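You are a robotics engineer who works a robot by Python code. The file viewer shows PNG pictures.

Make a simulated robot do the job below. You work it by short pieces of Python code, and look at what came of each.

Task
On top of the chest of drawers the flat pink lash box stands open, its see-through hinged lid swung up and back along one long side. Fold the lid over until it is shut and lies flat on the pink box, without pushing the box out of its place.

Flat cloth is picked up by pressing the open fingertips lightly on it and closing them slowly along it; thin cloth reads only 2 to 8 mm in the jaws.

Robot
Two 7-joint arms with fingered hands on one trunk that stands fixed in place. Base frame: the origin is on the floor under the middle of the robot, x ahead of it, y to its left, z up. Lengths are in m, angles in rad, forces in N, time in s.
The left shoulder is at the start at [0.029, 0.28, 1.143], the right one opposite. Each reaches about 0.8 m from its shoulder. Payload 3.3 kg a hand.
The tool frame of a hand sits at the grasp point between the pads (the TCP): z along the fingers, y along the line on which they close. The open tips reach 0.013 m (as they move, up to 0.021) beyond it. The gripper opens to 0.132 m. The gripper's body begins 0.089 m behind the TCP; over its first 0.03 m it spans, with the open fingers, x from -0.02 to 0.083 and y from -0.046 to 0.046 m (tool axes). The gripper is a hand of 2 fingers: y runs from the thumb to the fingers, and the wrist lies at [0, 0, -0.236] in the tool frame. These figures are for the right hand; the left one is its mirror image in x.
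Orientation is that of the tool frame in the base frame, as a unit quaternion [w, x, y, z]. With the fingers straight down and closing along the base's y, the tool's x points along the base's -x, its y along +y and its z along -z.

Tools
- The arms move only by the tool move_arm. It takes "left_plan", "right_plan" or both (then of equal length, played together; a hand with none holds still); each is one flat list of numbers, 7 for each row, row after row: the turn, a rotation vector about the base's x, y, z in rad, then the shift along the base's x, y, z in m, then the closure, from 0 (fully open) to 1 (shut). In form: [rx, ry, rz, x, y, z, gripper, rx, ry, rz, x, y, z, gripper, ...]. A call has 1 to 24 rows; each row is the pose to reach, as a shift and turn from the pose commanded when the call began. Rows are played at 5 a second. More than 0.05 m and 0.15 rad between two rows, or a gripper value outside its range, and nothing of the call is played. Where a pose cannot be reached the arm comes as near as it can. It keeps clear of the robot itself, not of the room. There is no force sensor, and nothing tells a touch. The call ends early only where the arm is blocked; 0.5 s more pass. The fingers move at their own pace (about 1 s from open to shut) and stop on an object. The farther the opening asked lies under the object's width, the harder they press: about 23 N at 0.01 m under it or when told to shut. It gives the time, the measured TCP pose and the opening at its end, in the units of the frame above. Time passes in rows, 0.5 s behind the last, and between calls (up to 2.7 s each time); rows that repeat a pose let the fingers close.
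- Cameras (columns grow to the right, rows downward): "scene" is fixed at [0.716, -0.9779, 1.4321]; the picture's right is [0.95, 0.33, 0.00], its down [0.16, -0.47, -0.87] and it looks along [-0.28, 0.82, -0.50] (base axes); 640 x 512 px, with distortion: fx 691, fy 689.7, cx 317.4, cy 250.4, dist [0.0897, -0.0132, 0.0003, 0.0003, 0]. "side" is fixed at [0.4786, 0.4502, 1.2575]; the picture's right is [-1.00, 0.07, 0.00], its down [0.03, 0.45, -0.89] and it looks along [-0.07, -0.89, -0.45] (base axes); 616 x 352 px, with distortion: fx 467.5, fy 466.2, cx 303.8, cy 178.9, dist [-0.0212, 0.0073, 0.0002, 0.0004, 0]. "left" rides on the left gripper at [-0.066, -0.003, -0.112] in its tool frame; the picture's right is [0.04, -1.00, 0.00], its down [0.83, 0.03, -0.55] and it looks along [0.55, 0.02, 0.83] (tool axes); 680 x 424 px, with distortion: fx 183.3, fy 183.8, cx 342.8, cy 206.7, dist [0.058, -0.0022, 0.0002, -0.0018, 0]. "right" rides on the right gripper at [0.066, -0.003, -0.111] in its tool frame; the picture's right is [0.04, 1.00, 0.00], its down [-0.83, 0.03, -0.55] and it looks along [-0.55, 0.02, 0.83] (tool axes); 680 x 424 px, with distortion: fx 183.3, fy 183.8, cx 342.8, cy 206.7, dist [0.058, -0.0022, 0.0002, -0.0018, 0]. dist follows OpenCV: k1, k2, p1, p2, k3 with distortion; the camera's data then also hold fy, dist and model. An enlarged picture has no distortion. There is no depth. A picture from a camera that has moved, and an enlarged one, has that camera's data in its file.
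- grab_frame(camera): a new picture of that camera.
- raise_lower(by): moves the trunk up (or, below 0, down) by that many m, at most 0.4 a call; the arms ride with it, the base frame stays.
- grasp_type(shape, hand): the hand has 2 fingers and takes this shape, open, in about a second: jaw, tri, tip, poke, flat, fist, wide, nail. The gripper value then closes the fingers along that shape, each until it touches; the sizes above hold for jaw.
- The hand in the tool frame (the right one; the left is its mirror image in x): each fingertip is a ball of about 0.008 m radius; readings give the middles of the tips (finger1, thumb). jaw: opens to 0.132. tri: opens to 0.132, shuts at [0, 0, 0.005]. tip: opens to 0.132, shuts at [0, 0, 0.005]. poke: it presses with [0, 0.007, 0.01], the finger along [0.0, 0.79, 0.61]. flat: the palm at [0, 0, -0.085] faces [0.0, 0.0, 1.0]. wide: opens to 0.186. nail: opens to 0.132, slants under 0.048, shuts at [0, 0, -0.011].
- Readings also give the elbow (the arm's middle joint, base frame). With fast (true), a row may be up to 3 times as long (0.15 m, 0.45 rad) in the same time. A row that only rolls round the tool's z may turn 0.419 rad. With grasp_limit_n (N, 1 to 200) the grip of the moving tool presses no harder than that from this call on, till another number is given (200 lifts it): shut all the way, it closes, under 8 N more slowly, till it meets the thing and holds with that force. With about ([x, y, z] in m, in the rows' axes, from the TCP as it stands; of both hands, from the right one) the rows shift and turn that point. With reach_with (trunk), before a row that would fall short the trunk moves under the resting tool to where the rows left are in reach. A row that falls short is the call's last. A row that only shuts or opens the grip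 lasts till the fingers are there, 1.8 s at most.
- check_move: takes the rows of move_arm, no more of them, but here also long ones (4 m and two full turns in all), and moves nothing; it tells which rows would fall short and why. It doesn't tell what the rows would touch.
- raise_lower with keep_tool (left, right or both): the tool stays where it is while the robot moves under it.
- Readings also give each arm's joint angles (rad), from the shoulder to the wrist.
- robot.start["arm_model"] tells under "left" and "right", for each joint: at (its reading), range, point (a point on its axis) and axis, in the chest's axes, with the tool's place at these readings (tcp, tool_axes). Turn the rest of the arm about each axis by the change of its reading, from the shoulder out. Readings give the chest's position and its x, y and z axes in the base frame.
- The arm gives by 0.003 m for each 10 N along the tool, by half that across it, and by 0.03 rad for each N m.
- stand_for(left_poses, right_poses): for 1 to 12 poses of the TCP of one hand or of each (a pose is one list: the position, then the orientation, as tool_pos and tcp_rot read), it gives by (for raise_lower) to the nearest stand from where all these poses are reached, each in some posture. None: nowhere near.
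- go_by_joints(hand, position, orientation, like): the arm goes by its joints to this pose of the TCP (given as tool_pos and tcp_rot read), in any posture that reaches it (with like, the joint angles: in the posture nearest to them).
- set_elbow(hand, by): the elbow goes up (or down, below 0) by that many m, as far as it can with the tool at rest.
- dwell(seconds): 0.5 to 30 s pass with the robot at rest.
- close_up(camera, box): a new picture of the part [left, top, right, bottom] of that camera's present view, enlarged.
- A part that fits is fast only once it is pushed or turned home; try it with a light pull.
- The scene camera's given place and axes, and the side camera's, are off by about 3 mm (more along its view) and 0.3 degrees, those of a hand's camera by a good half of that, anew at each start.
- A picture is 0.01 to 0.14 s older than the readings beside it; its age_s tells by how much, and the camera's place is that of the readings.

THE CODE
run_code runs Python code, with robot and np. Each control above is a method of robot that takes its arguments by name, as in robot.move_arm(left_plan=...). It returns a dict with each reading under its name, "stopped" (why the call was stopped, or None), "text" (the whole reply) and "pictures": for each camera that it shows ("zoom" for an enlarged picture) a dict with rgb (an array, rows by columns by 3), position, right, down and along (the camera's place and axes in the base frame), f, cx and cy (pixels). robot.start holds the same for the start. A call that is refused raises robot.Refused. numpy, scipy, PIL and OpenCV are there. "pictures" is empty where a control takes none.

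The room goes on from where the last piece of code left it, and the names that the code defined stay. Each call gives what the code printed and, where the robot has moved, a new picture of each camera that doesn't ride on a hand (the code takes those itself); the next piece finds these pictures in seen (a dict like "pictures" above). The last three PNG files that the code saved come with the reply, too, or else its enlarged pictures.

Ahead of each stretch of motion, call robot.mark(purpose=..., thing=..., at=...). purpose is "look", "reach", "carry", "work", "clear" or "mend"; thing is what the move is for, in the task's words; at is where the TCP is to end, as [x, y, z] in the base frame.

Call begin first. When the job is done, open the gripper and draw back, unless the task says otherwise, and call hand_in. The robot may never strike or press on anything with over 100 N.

Request:
begin()

```text
The code runs in /workdir/runs/start0.
t: 0.0
left_tool_pos: [0.3439, 0.0454, 1.0068]
left_tcp_rot: [-0.001, 0.0, 1.0, 0.001]
left_width: 0.1318
left_shape: jaw
left_fingertips: [[0.0009, 0.0745, 0.0058], [0.0004, -0.0748, 0.0049]]
left_joint angles: [2.217, -0.017, -1.663, 1.58, -1.461, 0.6, -1.539]
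left_elbow: [0.2664, 0.2464, 1.3069]
right_tool_pos: [0.3515, -0.314, 0.9184]
right_tcp_rot: [0.0, 0.0, 1.0, 0.0]
right_width: 0.132
right_shape: jaw
right_fingertips: [[0.0003, 0.0734, 0.0045], [0.0001, -0.0746, 0.0051]]
right_joint angles: [2.098, 0.826, -1.887, 2.061, -1.461, 0.305, 1.201]
right_elbow: [0.2253, -0.4756, 1.2361]
trunk travel left (down, up): [-0.425, 0.336]
chest position: [0.0124, -0.0012, 1.1431]
chest axes: [[0.999, 0.0001, -0.0457], [0.0, 1.0, 0.0015], [0.0457, -0.0015, 0.999]]
at 0 s; pictures: scene, side
```

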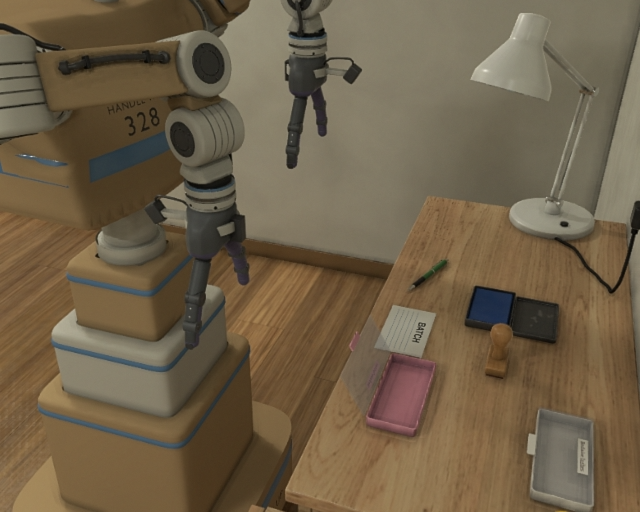

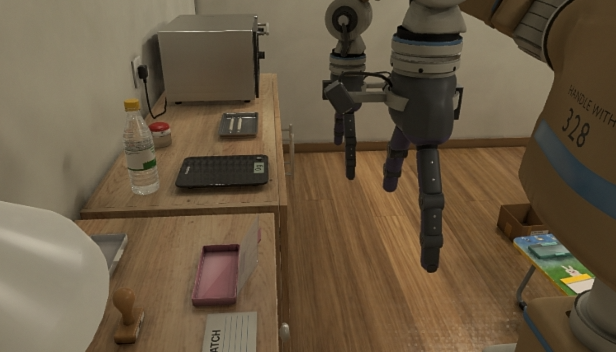

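```python
print(robot.start.keys())
for k,v in robot.start['pictures'].items():
    print(k,{a:b for a,b in v.items() if a!='rgb'})
print(robot.start['arm_model'])
from PIL import Image
z1=robot.close_up(camera='scene',box=[330,305,460,445])
z2=robot.close_up(camera='side',box=[175,205,295,325])
for z in (z1,z2):
    print(z['text']); print({a:b for a,b in z['pictures']['zoom'].items() if a!='rgb'}, z['pictures']['zoom']['rgb'].shape)
Image.fromarray(z1['pictures']['zoom']['rgb']).save('z1.png')
Image.fromarray(z2['pictures']['zoom']['rgb']).save('z2.png')
```

```text
dict_keys(['stopped', 'text', 't', 'left_tool_pos', 'left_tcp_rot', 'left_width', 'left_shape', 'left_fingertips', 'left_joint angles', 'left_elbow', 'right_tool_pos', 'right_tcp_rot', 'right_width', 'right_shape', 'right_fingertips', 'right_joint angles', 'right_elbow', 'trunk travel left (down, up)', 'chest position', 'chest axes', 'pictures', 'arm_model'])
scene {'position': array([ 0.716 , -0.9779,  1.4321]), 'right': array([0.9455, 0.3255, 0.    ]), 'down': array([ 0.1624, -0.4718, -0.8666]), 'along': array([-0.2821,  0.8194, -0.499 ]), 'f': 691.0, 'cx': 317.4, 'cy': 250.4, 'fy': 689.7, 'dist': array([ 0.0897, -0.0132,  0.0003,  0.0003,  0.    ]), 'model': 'radial', 'age_s': 0.123}
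right {'position': array([ 0.2855, -0.3176,  1.029 ]), 'right': array([-4.020e-02,  9.992e-01, -7.000e-04]), 'down': array([0.8333, 0.0339, 0.5517]), 'along': array([ 0.5513,  0.0216, -0.834 ]), 'f': 183.3, 'cx': 342.8, 'cy': 206.7, 'fy': 183.8, 'dist': array([ 0.058 , -0.0022,  0.0002, -0.0018,  0.    ]), 'model': 'radial', 'age_s': 0.11}
left {'position': array([0.4097, 0.0437, 1.1187]), 'right': array([-0.0404, -0.9992, -0.0012]), 'down': array([-0.832 ,  0.0329,  0.5538]), 'along': array([-0.5533,  0.0234, -0.8326]), 'f': 183.3, 'cx': 342.8, 'cy': 206.7, 'fy': 183.8, 'dist': array([ 0.058 , -0.0022,  0.0002, -0.0018,  0.    ]), 'model': 'radial', 'age_s': 0.117}
side {'position': array([0.4786, 0.4502, 1.2575]), 'right': array([-0.9972,  0.0748,  0.    ]), 'down': array([ 0.0335,  0.4473, -0.8937]), 'along': array([-0.0668, -0.8912, -0.4486]), 'f': 467.5, 'cx': 303.8, 'cy': 178.9, 'fy': 466.2, 'dist': array([-0.0212,  0.0073,  0.0002,  0.0004,  0.    ]), 'model': 'radial', 'age_s': 0.119}
{'left': {'at': [2.2157, -0.0178, -1.66278, 1.579, -1.46102, 0.59987, -1.53921], 'range': [[-1.15192, 2.96706], [-0.40143, 2.56563], [-2.56563, 2.56563], [0.03491, 2.51327], [-1.46608, 1.46608], [-2.00713, 2.00713], [-3.00197, 3.00197]], 'point': [[0.0157, 0.2159, 0.0005], [0.0157, 0.2819, 0.0004], [0.0853, 0.2804, 0.0532], [0.2489, 0.2488, 0.174], [0.2783, 0.0509, 0.1737], [0.321, 0.0496, 0.1173], [0.3237, 0.0495, 0.0624]], 'axis': [[-0.0001, -1.0, 0.0015], [-0.6041, 0.0012, 0.7969], [-0.7968, 0.017, -0.6041], [0.6029, 0.0906, -0.7927], [-0.7971, 0.0252, -0.6034], [0.0315, 0.9995, 0.0001], [-0.0479, 0.0014, 0.9989]], 'slides': [False, False, False, False, False, False, False], 'tcp': [0.3323, 0.0493, -0.1188], 'tool_axes': [[-0.9989, -0.0001, -0.0479], [0.0, 1.0, -0.0014], [0.0479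, -0.0014, -0.9989]]}, 'right': {'at': [2.09806, 0.82641, -1.88722, 2.06158, -1.46136, 0.30508, 1.20079], 'range': [[-1.15192, 2.96706], [-0.40143, 2.56563], [-2.56563, 2.56563], [0.03491, 2.51327], [-1.46608, 1.46608], [-2.00713, 2.00713], [-3.00197, 3.00197]], 'point': [[0.0157, -0.2125, 0.0011], [0.0157, -0.2785, 0.0012], [0.0667, -0.3427, 0.0313], [0.2073, -0.4743, 0.1039], [0.3103, -0.303, 0.0963], [0.3333, -0.3109, 0.0298], [0.336, -0.311, -0.0251]], 'axis': [[-0.0001, -1.0, 0.0015], [0.5064, -0.0013, -0.8623], [0.5842, -0.735, 0.3442], [-0.2839, 0.2122, 0.9351], [0.8736, -0.3446, 0.3435], [0.3618, 0.9321, 0.0151], [0.0479, -0.0024, -0.9989]], 'slides': [False, False, False, False, False, False, False], 'tcp': [0.3447, -0.3114, -0.2063], 'tool_axes': [[-0.9989, 0.0005, -0.0479], [0.0006, 1.0, -0.0024], [0.0479, -0.0024, -0.9989]]}}
3.68 times; it has an f, cx and cy of its own
{'position': array([ 0.716 , -0.9779,  1.4321]), 'right': array([0.9455, 0.3255, 0.    ]), 'down': array([ 0.1624, -0.4718, -0.8666]), 'along': array([-0.2821,  0.8194, -0.499 ]), 'f': 2543.1, 'cx': 35.7, 'cy': -200.4, 'age_s': 0.123} (512, 640, 3)
2.92 times; it has an f, cx and cy of its own
{'position': array([0.4786, 0.4502, 1.2575]), 'right': array([-0.9972,  0.0748,  0.    ]), 'down': array([ 0.0335,  0.4473, -0.8937]), 'along': array([-0.0668, -0.8912, -0.4486]), 'f': 1365.5, 'cx': 509.5, 'cy': -76.5, 'age_s': 0.119} (353, 616, 3)
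at 0 s; pictures: z1.png, z2.png
```

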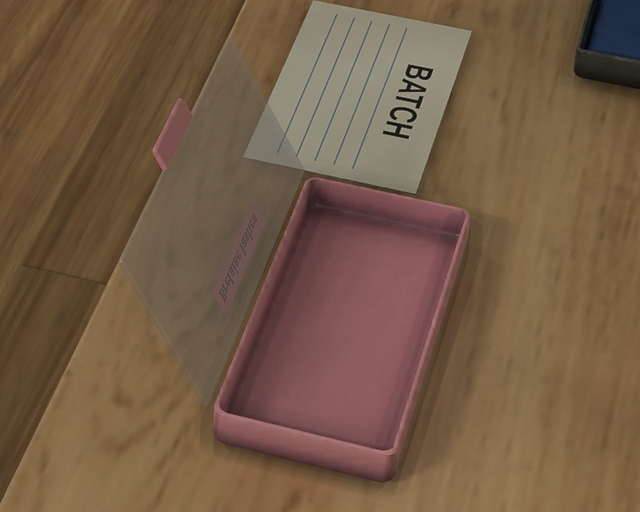

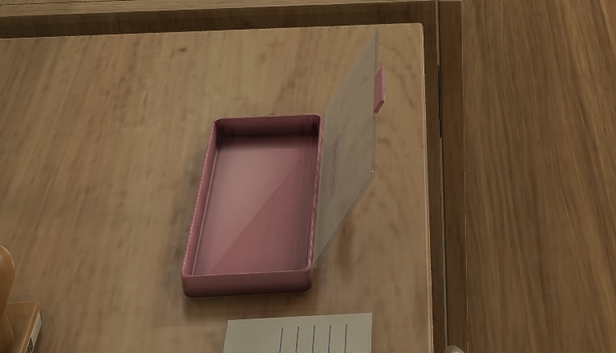

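```python
def ray(c,u,v):
    d=c['along']+c['right']*(u-c['cx'])/c['f']+c['down']*(v-c['cy'])/c.get('fy',c['f'])
    return d/np.linalg.norm(d)
def tri(obs):
    A=np.zeros((3,3));b=np.zeros(3)
    for c,u,v in obs:
        d=ray(c,u,v);M=np.eye(3)-np.outer(d,d);A+=M;b+=M@c['position']
    p=np.linalg.solve(A,b)
    return p,[np.linalg.norm(np.cross(p-c['position'],ray(c,u,v))) for c,u,v in obs]
c1=z1['pictures']['zoom'];c2=z2['pictures']['zoom']
P={'box +y-x':((307,178),(313,270)),'box +y+x':((471,210),(181,276)),'box -y+x':((396,455),(214,119)),'box -y-x':((214,408),(322,114)),
'lid +y top':((233,38),(373,172)),'lid -y top':((121,261),(378,27)),'lid +y bot':((305,170),(314,265)),'lid -y bot':((207,405),(325,112)),
'tab +y':((180,98),(383,100)),'tab -y':((152,152),(383,67)),
'card a':((245,157),(372,313)),'card b':((416,192),(227,320))}
for k,(a,b) in P.items():
    p,e=tri([(c1,*a),(c2,*b)]);print(k,p.round(4),np.round(e,4))
a=robot.close_up(camera='scene',box=[335,310,420,400])
b=robot.close_up(camera='side',box=[185,212,285,312])
ims=[robot.grab_frame(camera=k)['pictures'][k]['rgb'] for k in('left','right')]
Image.fromarray(np.vstack(ims)).save('h.png')
Image.fromarray(a['pictures']['zoom']['rgb']).resize((1280,1024),Image.LANCZOS).save('z1.png')
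Image.fromarray(b['pictures']['zoom']['rgb']).resize((1232,706),Image.LANCZOS).save('z2.png')
```

```text
box +y-x [ 0.5444 -0.1344  0.7563] [0.0026 0.0026]
box +y+x [ 0.6146 -0.1343  0.7571] [0.0021 0.0021]
box -y+x [ 0.6144 -0.2825  0.7564] [0.0022 0.0022]
box -y-x [ 0.5454 -0.2813  0.7574] [0.0016 0.0016]
lid +y top [ 0.5091 -0.1337  0.8202] [0.0027 0.0027]
lid -y top [ 0.5076 -0.2824  0.8194] [0.0021 0.0021]
lid +y bot [ 0.5434 -0.1341  0.76  ] [0.0024 0.0024]
lid -y bot [ 0.5431 -0.2818  0.7586] [0.0012 0.0012]
tab +y [ 0.5032 -0.1899  0.8273] [0.0019 0.0019]
tab -y [ 0.503  -0.2256  0.8264] [0.0013 0.0013]
card a [ 0.5124 -0.1127  0.7434] [0.0023 0.0023]
card b [ 0.5885 -0.1131  0.7438] [0.0017 0.0017]
at 0 s; pictures: h.png, z1.png, z2.png
```

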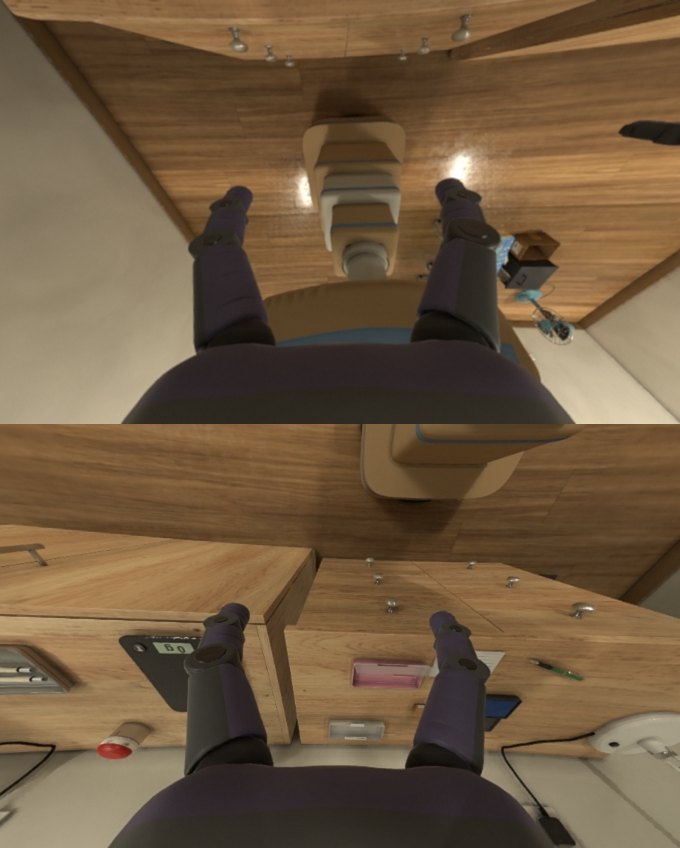

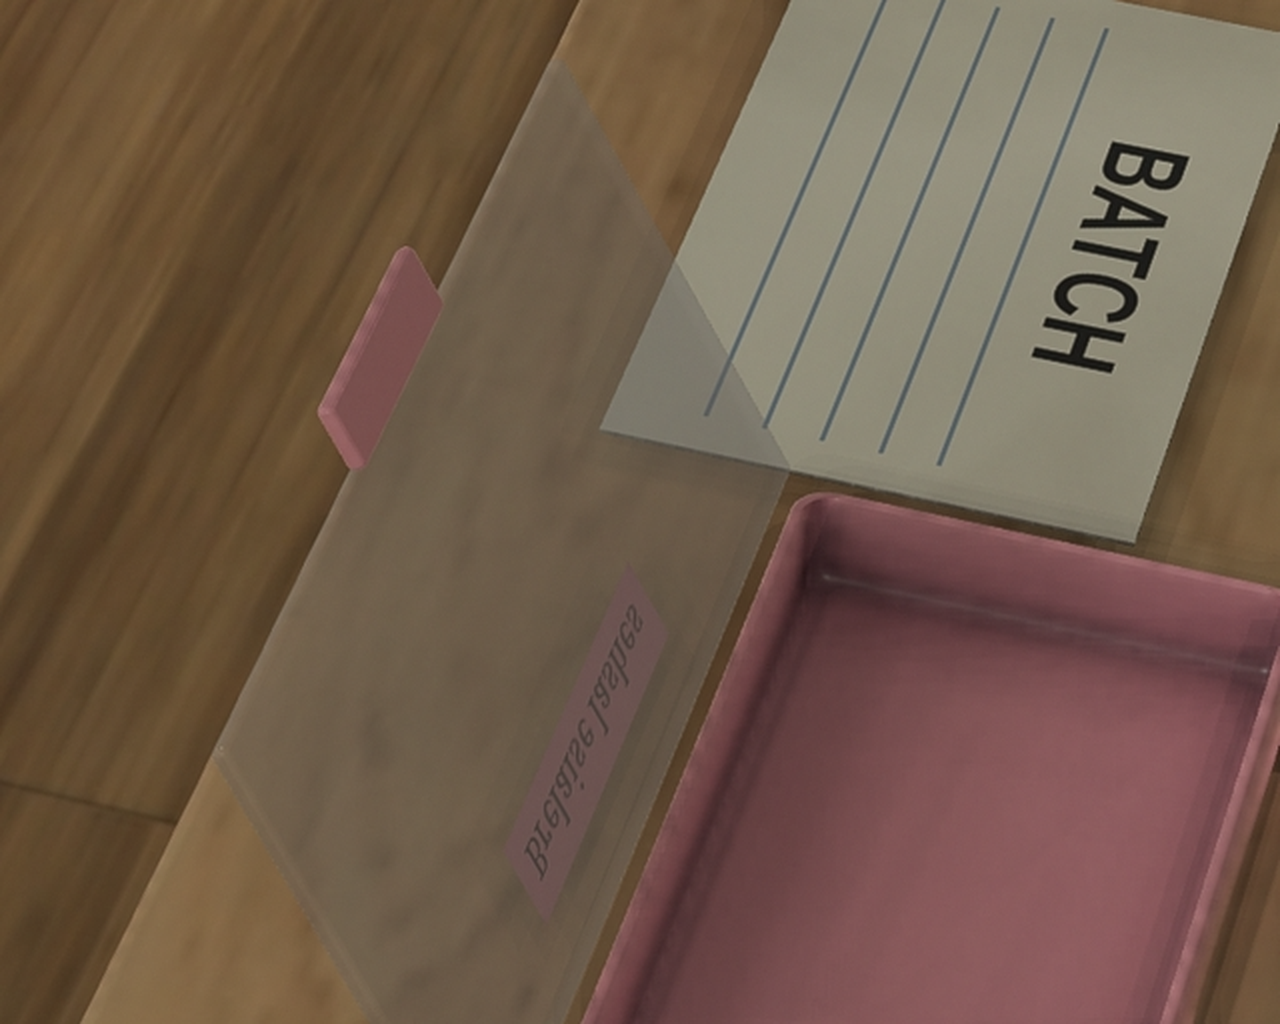

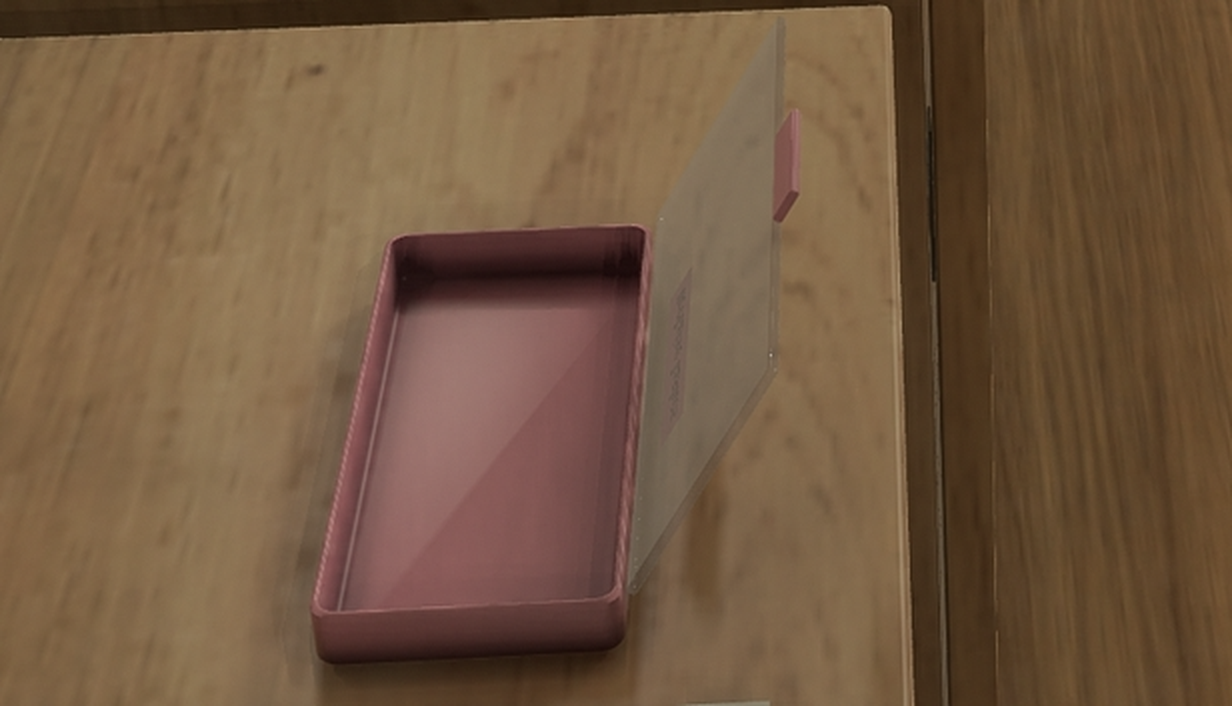

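```python
from scipy.spatial.transform import Rotation as Rot
R0=Rot.from_quat([0,1,0,0])
def Rt(t): return Rot.from_rotvec([0,-np.radians(t),0])*R0
H=np.array([0.5437,-0.208,0.759])
def tcp_at(th,tilt,r=0.060,n=0.009):
    a=np.radians(th);u=np.array([np.cos(a),0,np.sin(a)]);N=np.array([-np.sin(a),0,np.cos(a)])
    return H+r*u+n*N-Rt(tilt).apply([0,0,0.005])
def rows(p0,Rs,poses):
    out=[]
    for p,R,g in poses: out+=list((R*Rs.inv()).as_rotvec())+list(p-p0)+[g]
    return [float(x) for x in out]
p0=np.array(robot.start['right_tool_pos'])
pre=tcp_at(120,42)+np.array([-0.025,0,0.0])
poses=[(pre,Rt(42),1)]+[(tcp_at(th,t),Rt(t),1) for th,t in zip(np.linspace(120,0,9),np.linspace(42,22,9))]
for p,R,g in poses: print(p.round(4),R.apply([0,0,1]).round(2))
print(robot.check_move(right_plan=rows(p0,R0,poses))['text'])
zr=robot.close_up(camera='right',box=[330,205,450,285])
cr=zr['pictures']['zoom'];print({a:b for a,b in cr.items() if a!='rgb'},cr['rgb'].shape)
Image.fromarray(cr['rgb']).save('zr.png')
```

```text
[ 0.4776 -0.208   0.8102] [ 0.67  0.   -0.74]
[ 0.5026 -0.208   0.8102] [ 0.67  0.   -0.74]
[ 0.5163 -0.208   0.8185] [ 0.64  0.   -0.77]
[ 0.5317 -0.208   0.823 ] [ 0.6  0.  -0.8]
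[ 0.5477 -0.208   0.8234] [ 0.57  0.   -0.82]
[ 0.5633 -0.208   0.8197] [ 0.53  0.   -0.85]
[ 0.5773 -0.208   0.8121] [ 0.49  0.   -0.87]
[ 0.5889 -0.208   0.8012] [ 0.45  0.   -0.89]
[ 0.5973 -0.208   0.7878] [ 0.41  0.   -0.91]
[ 0.6018 -0.208   0.7726] [ 0.37  0.   -0.93]
every row is in reach
right fingertips at the last pose, as now bent (base frame): [[0.602, -0.133, 0.769], [0.602, -0.281, 0.769]]
{'position': array([ 0.2855, -0.3176,  1.029 ]), 'right': array([-4.020e-02,  9.992e-01, -7.000e-04]), 'down': array([0.8333, 0.0339, 0.5517]), 'along': array([ 0.5513,  0.0216, -0.834 ]), 'f': 983.1, 'cx': 91.4, 'cy': 9.0, 'age_s': 0.11} (423, 680, 3)
at 0 s; pictures: scene, side, zr.png
```

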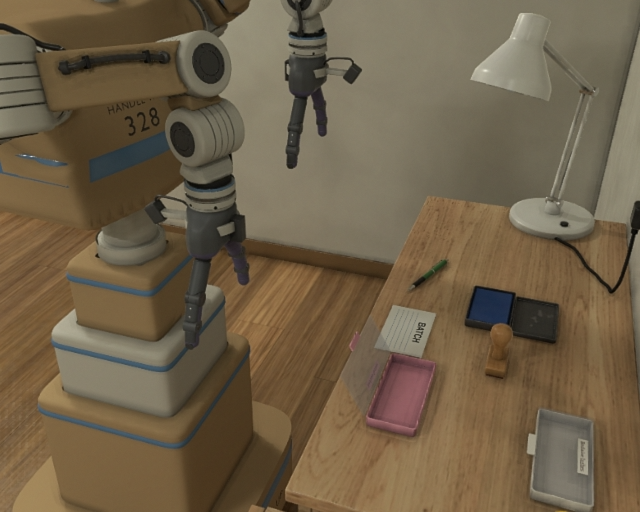

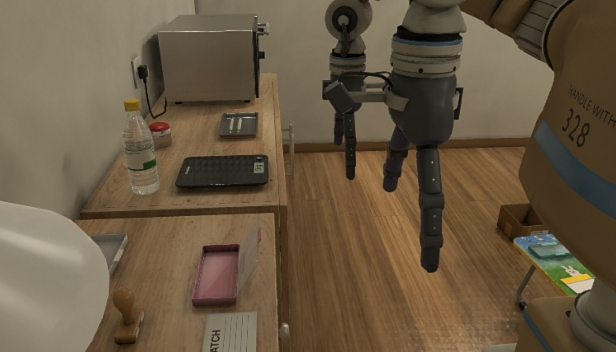

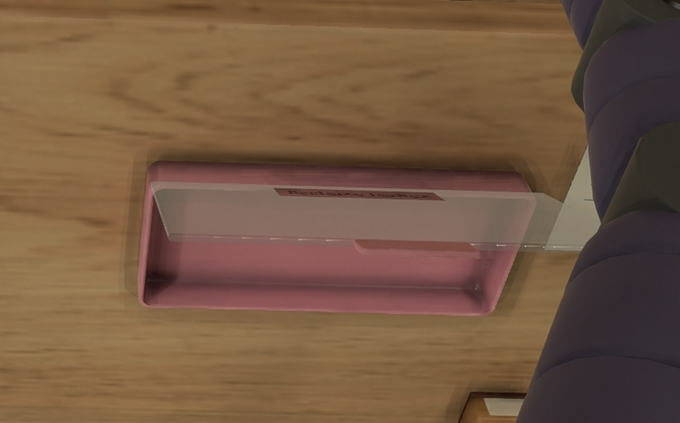

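```python
def proj(c,p):
    d=np.array(p)-c['position'];z=d@c['along']
    return np.array([c['cx']+c['f']*(d@c['right'])/z,c['cy']+c['f']*(d@c['down'])/z])
print(tri([(c1,471,210),(c2,181,276),(cr,493,317)]),tri([(c1,396,455),(c2,214,119),(cr,138,307)]))
print(tri([(c1,121,261),(c2,378,27),(cr,169,240)]))
robot.mark(purpose='reach',thing='lid of the pink lash box',at=[float(x) for x in pre])
N=11
poses=[]
for i in range(1,N+1):
    s=i/N; s=0.5*s+0.5*(3*s*s-2*s**3)
    poses.append((p0+(pre-p0)*s,Rt(42*s),min(1,i/7)))
r=robot.move_arm(right_plan=rows(p0,R0,poses))
print(r['text'])
pc,Rc=pre.copy(),Rt(42)
def look(b1=[320,290,460,445],b2=[175,190,325,325],b3=None):
    a=robot.close_up(camera='scene',box=b1)['pictures']['zoom']
    b=robot.close_up(camera='side',box=b2)['pictures']['zoom']
    c=robot.grab_frame(camera='right')['pictures']['right'] if b3 is None else robot.close_up(camera='right',box=b3)['pictures']['zoom']
    for n,x in zip('abc',(a,b,c)):
        im=Image.fromarray(x['rgb']);im.resize((im.width*2,im.height*2),Image.LANCZOS).save(n+'.png')
    return a,b,c
a,b,c=look()
```

```text
(array([ 0.61454455, -0.13503249,  0.75651148]), [np.float64(0.0024904246765154766), np.float64(0.0018993879217120966), np.float64(0.0010158962962718108)]) (array([ 0.61445397, -0.28391075,  0.75612337]), [np.float64(0.0026989093255525786), np.float64(0.0020411327254114355), np.float64(0.0013067752431891058)])
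(array([ 0.50763078, -0.28406806,  0.81916529]), [np.float64(0.0025403279681360568), np.float64(0.002057016501896754), np.float64(0.0012378921374044012)])
t: 3.5
left_tool_pos: [0.3438, 0.0455, 1.0066]
left_tcp_rot: [-0.001, 0.0, 1.0, 0.001]
left_width: 0.1318
left_shape: jaw
left_fingertips: [[0.0009, 0.0745, 0.0058], [0.0004, -0.0748, 0.0049]]
left_joint angles: [2.22, -0.021, -1.662, 1.573, -1.464, 0.606, -1.543]
left_elbow: [0.2693, 0.2464, 1.3013]
right_tool_pos: [0.4774, -0.208, 0.8112]
right_tcp_rot: [0.36, 0.003, 0.933, -0.002]
right_width: 0.0068
right_shape: jaw
right_fingertips: [[0.0005, 0.0058, 0.0046], [-0.0001, -0.0171, 0.0059]]
right_joint angles: [1.738, 0.422, -2.145, 2.04, -1.037, -0.862, 1.548]
right_elbow: [0.3054, -0.3792, 1.1618]
right joints allow a turn about the tool's z of: [1.745, -4.712]
trunk travel left (down, up): [-0.425, 0.336]
chest position: [0.0133, -0.0012, 1.1411]
chest axes: [[0.9989, 0.0, -0.0466], [0.0, 1.0, 0.0009], [0.0466, -0.0009, 0.9989]]
at 4 s; pictures: scene, side, a.png, b.png, c.png
```

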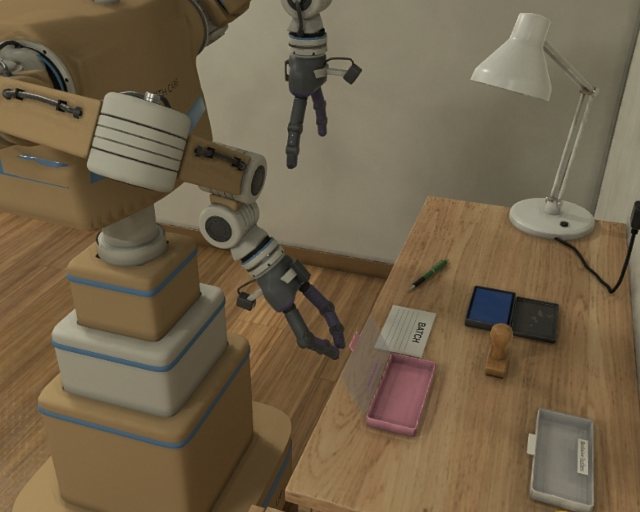

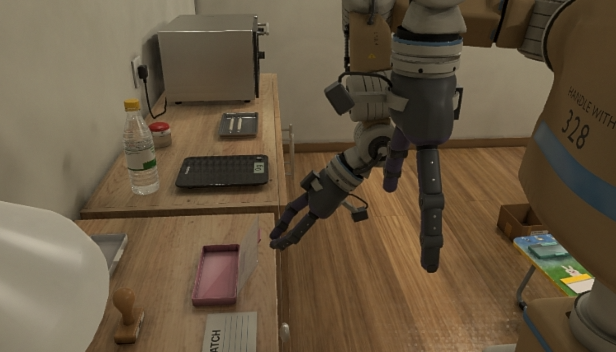

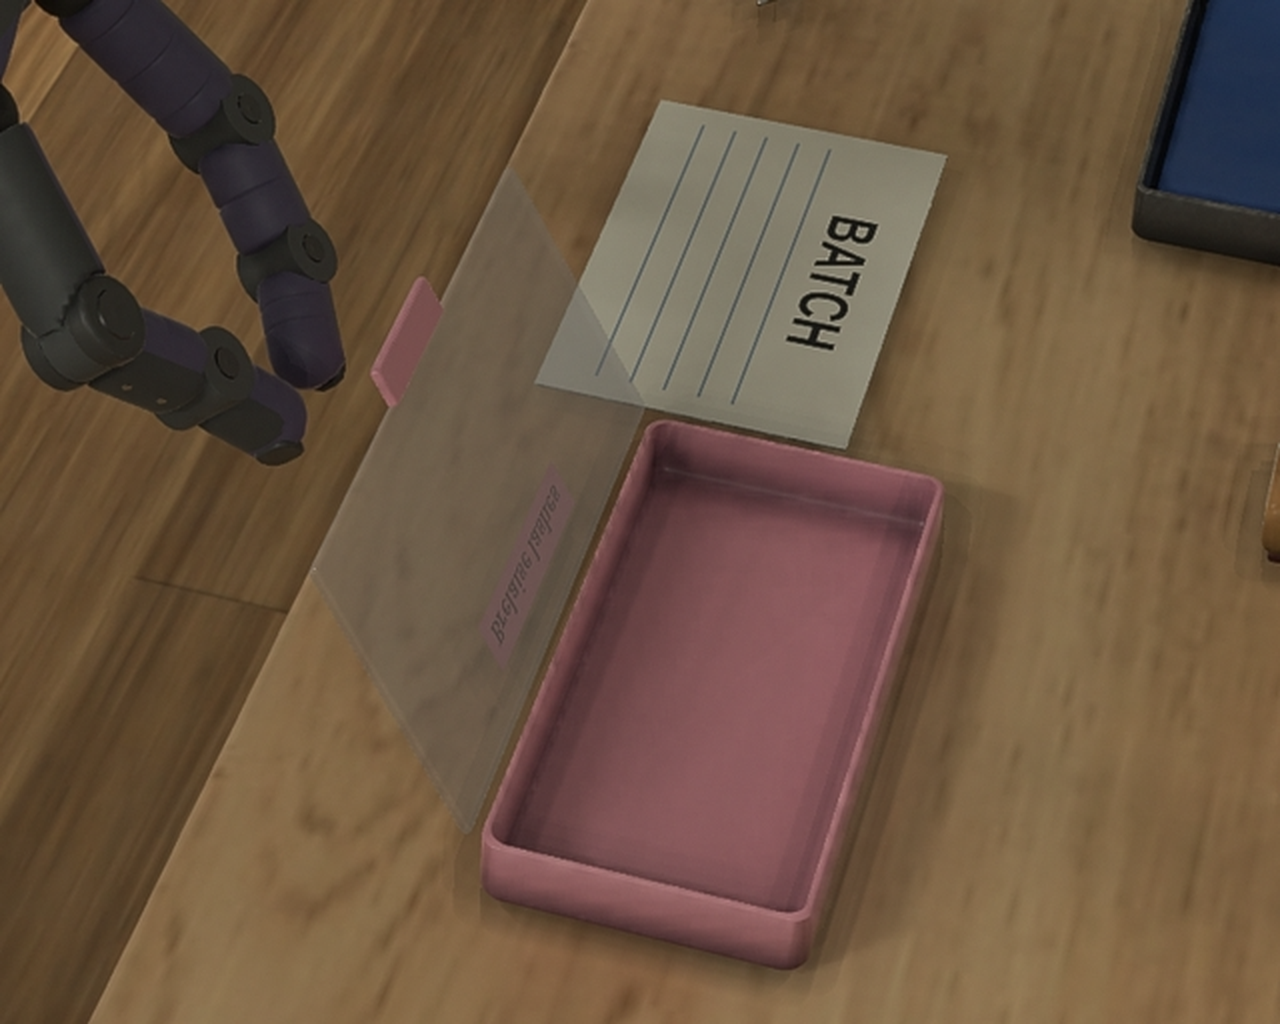

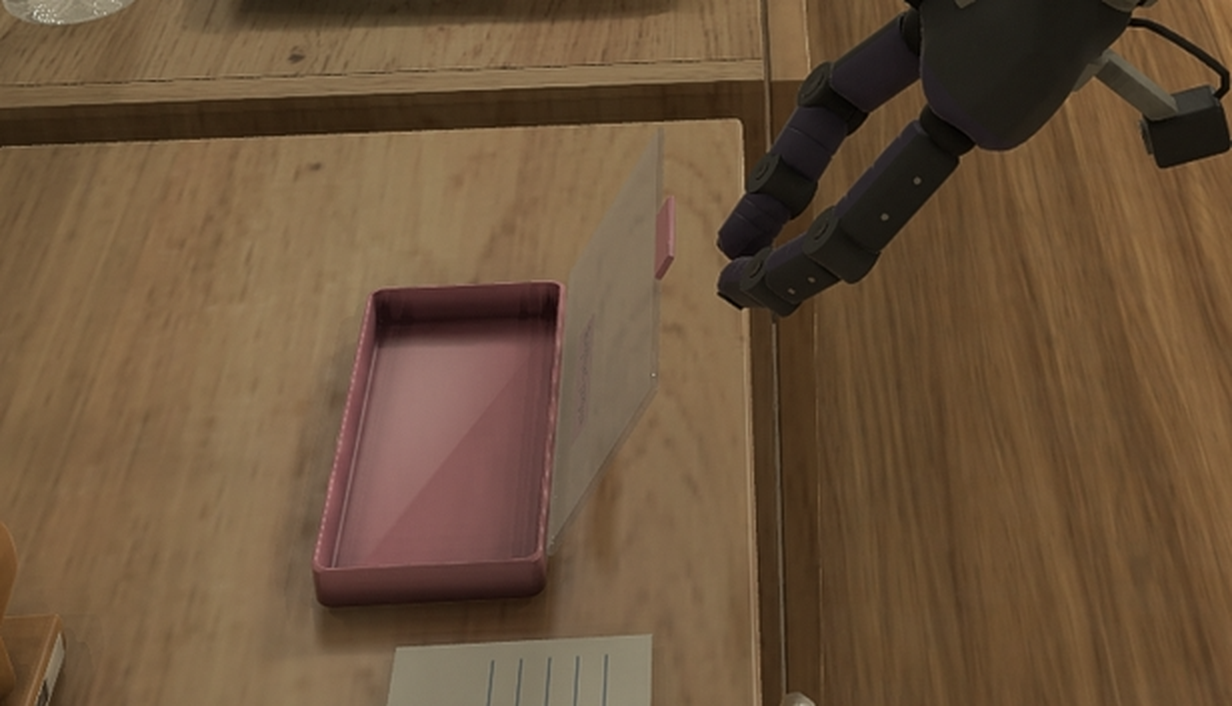

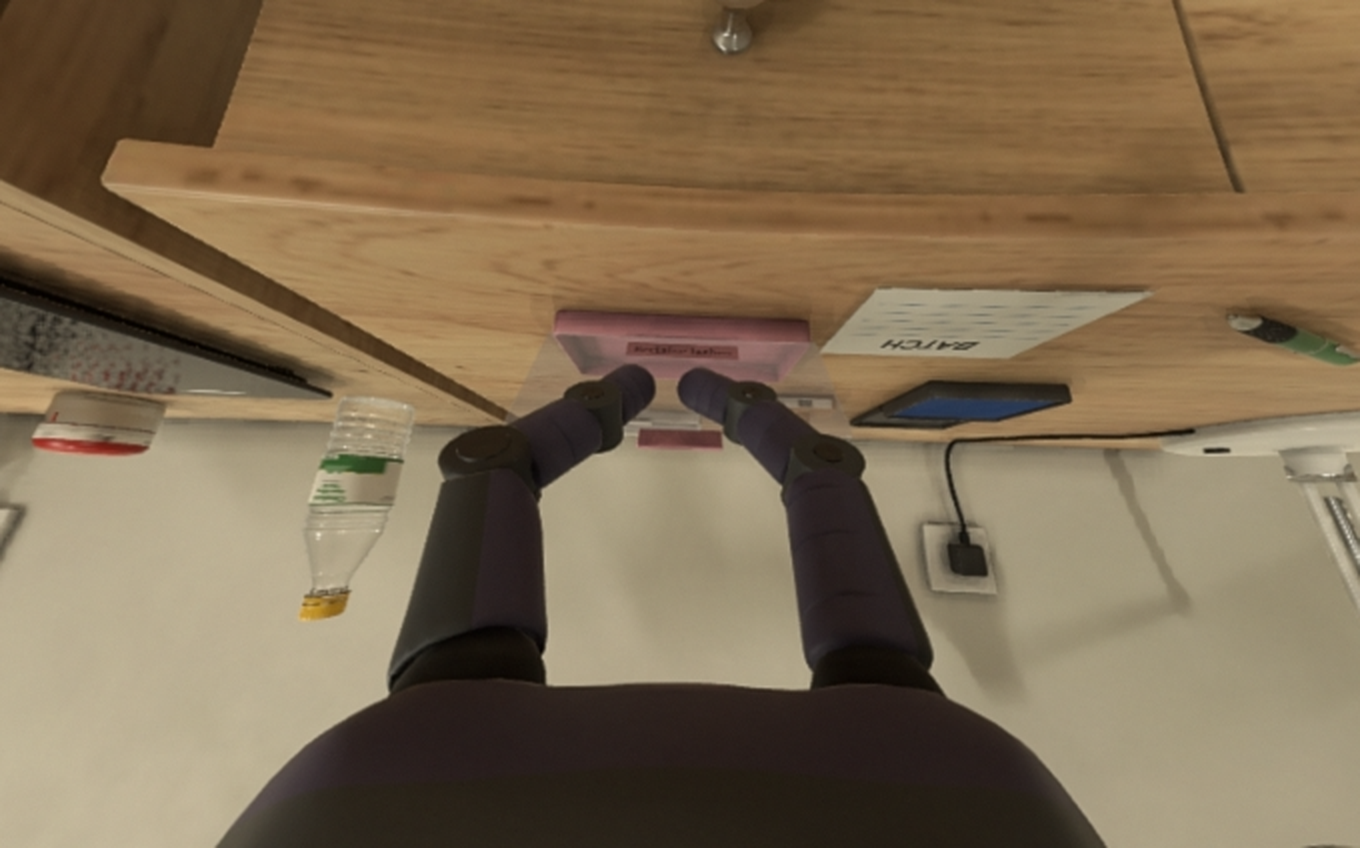

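```python
import cv2
def tips(r):
    q=r['right_tcp_rot'];R=Rot.from_quat([q[1],q[2],q[3],q[0]])
    return [np.array(r['right_tool_pos'])+R.apply(t) for t in r['right_fingertips']]
ra=robot.close_up(camera='scene',box=[300,305,385,385]);rb=robot.close_up(camera='side',box=[235,210,315,270]);rc=robot.close_up(camera='right',box=[265,140,425,240])
print(ra.keys())
T=tips(r);print(T)
for n,x in zip('abc',(ra,rb,rc)):
    x=x['pictures']['zoom'];im=cv2.resize(x['rgb'],None,fx=2,fy=2,interpolation=cv2.INTER_CUBIC)
    im=(255*(im/255.)**0.7).astype(np.uint8)
    for t in T:
        p=proj(x,t)*2+0.5;rad=2*x['f']*0.008/((t-x['position'])@x['along'])
        cv2.circle(im,tuple(int(round(k)) for k in p),int(rad),(0,255,0),1)
    for t in ([0.5444,-0.1344,0.7565],[0.6145,-0.1344,0.7565],[0.5444,-0.2825,0.7565],[0.6145,-0.2825,0.7565],[0.5032,-0.1899,0.8270],[0.5032,-0.2256,0.8270]):
        p=proj(x,t)*2+0.5
        cv2.circle(im,tuple(int(round(k)) for k in p),3,(255,255,0),1)
    Image.fromarray(im).save(n+'.png')
```

```text
dict_keys(['stopped', 'text', '6.42 times; it has an f, cx and cy of its own', 'pictures'])
[array([ 0.48016014, -0.20222517,  0.80744727]), array([ 0.48131665, -0.22513473,  0.80692322])]
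at 4 s; pictures: a.png, b.png, c.png
```

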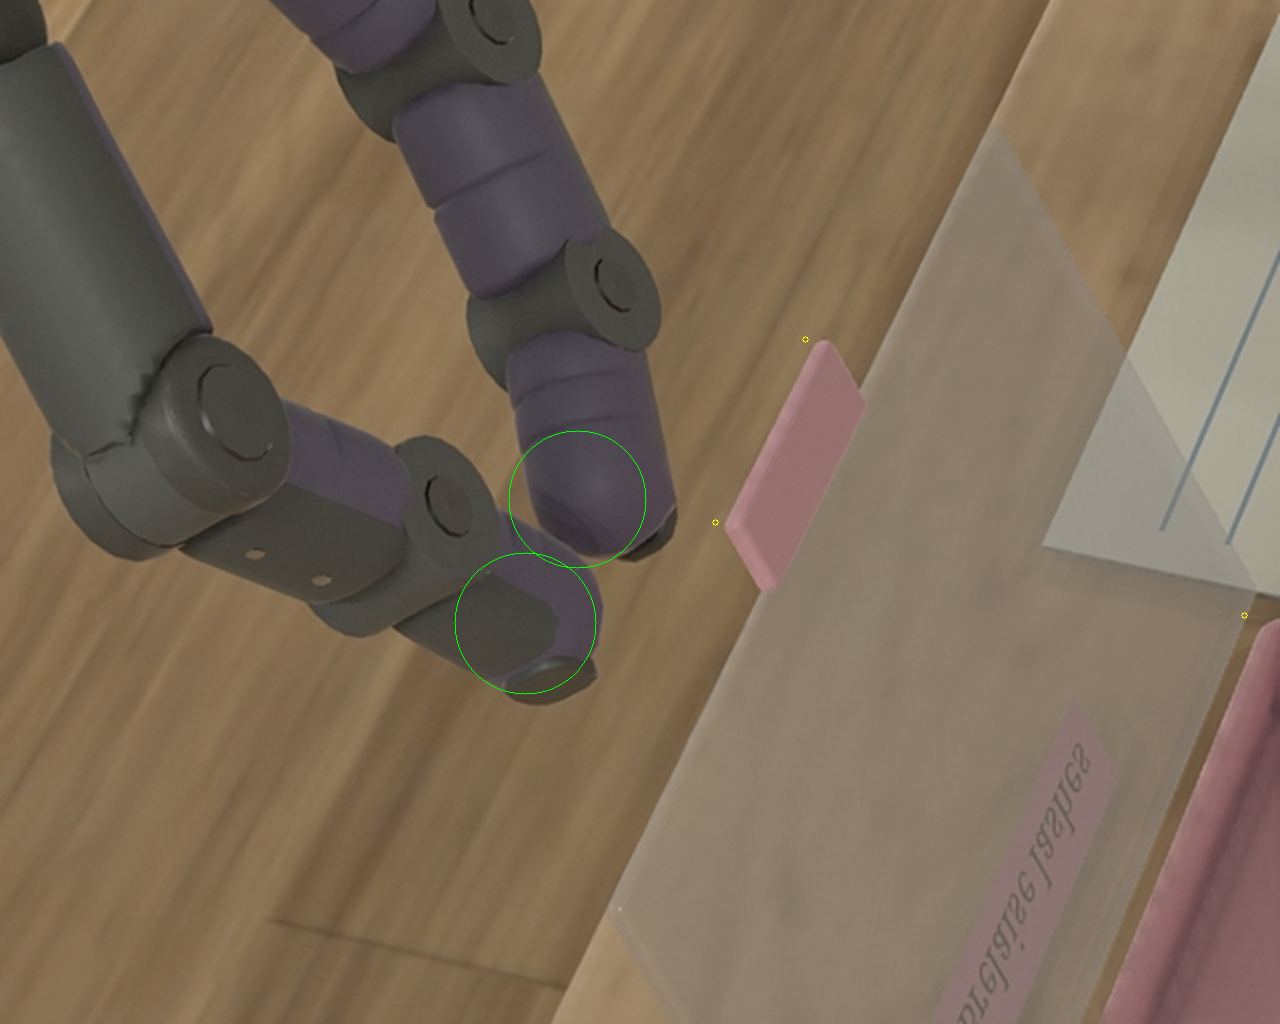

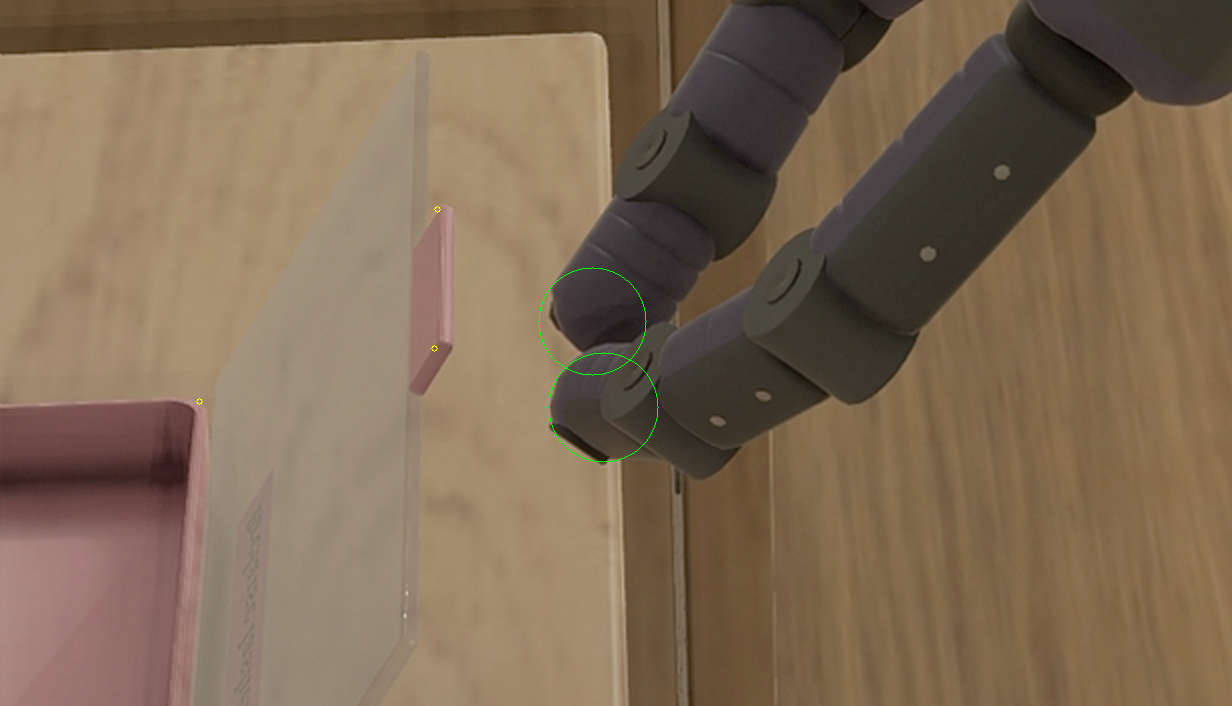

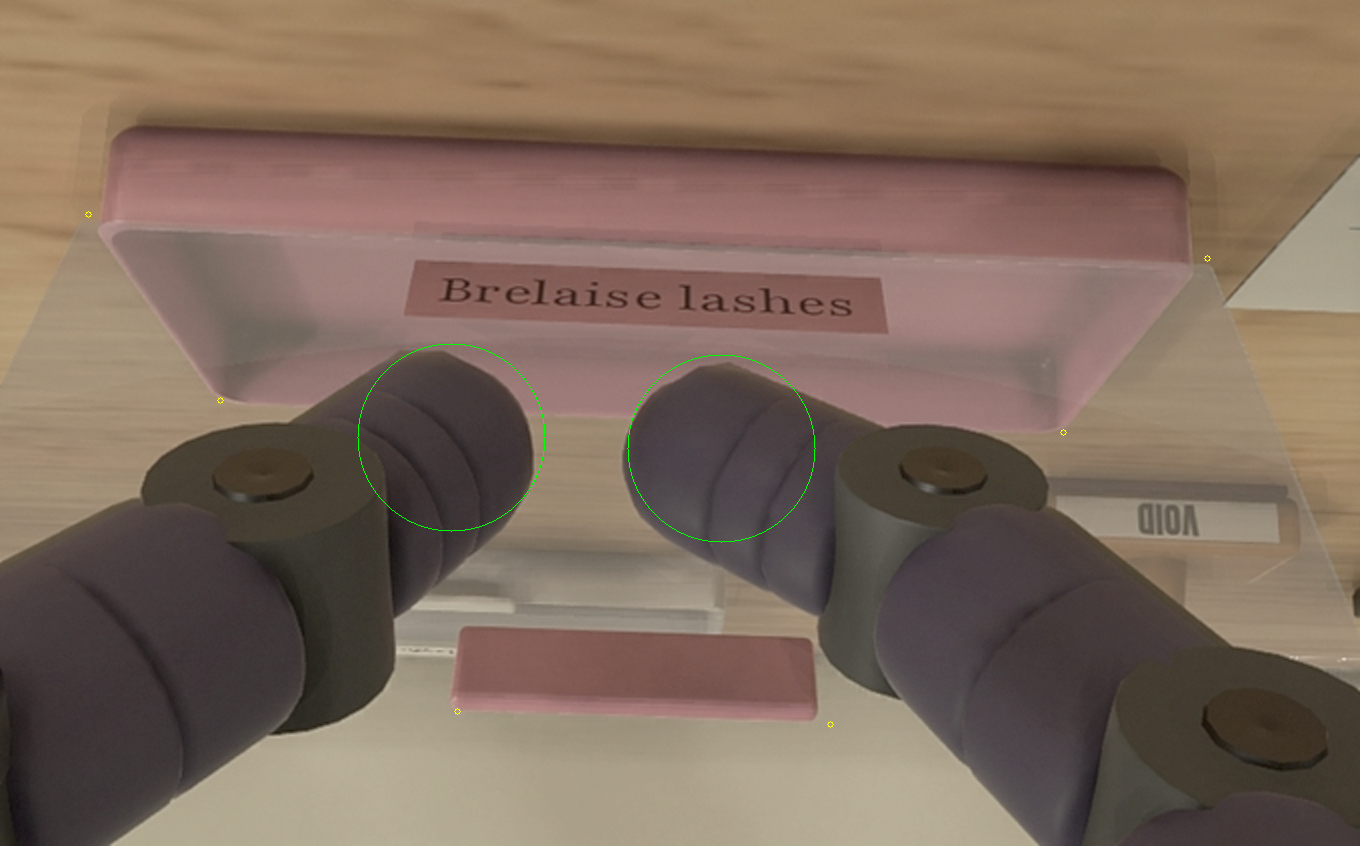

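```python
H=np.array([0.5440,-0.204,0.7585])
def tilt(th): return 22+20*th/120
def go(poses):
    global pc,Rc
    r=robot.move_arm(right_plan=rows(pc,Rc,poses))
    pc,Rc=poses[-1][0].copy(),poses[-1][1]
    print(r['stopped'],r['t'],r['right_tool_pos'],r['right_tcp_rot'],r['right_fingertips'],'cmd',pc.round(4))
    return r
def arc(th,**k): return (tcp_at(th,tilt(th),**k),Rt(tilt(th)),1)
robot.mark(purpose='work',thing='lid of the pink lash box',at=[float(x) for x in arc(108)[0]])
p1=arc(120)[0]
poses=[(pc+(p1-pc)*s,Rt(42),1) for s in (0.35,0.65,0.87)]+[arc(t) for t in (119,115.5,112,108)]
r=go(poses)
a,b,c=look(b3=[265,140,425,240])
```

```text
None 5.5 [0.5115, -0.2024, 0.8183] [0.339, -0.001, 0.941, 0.002] [[0.0003, 0.003, 0.0048], [0.0003, -0.0072, 0.0037]] cmd [ 0.5137 -0.204   0.8166]
at 5 s; pictures: scene, side, a.png, b.png, c.png
```

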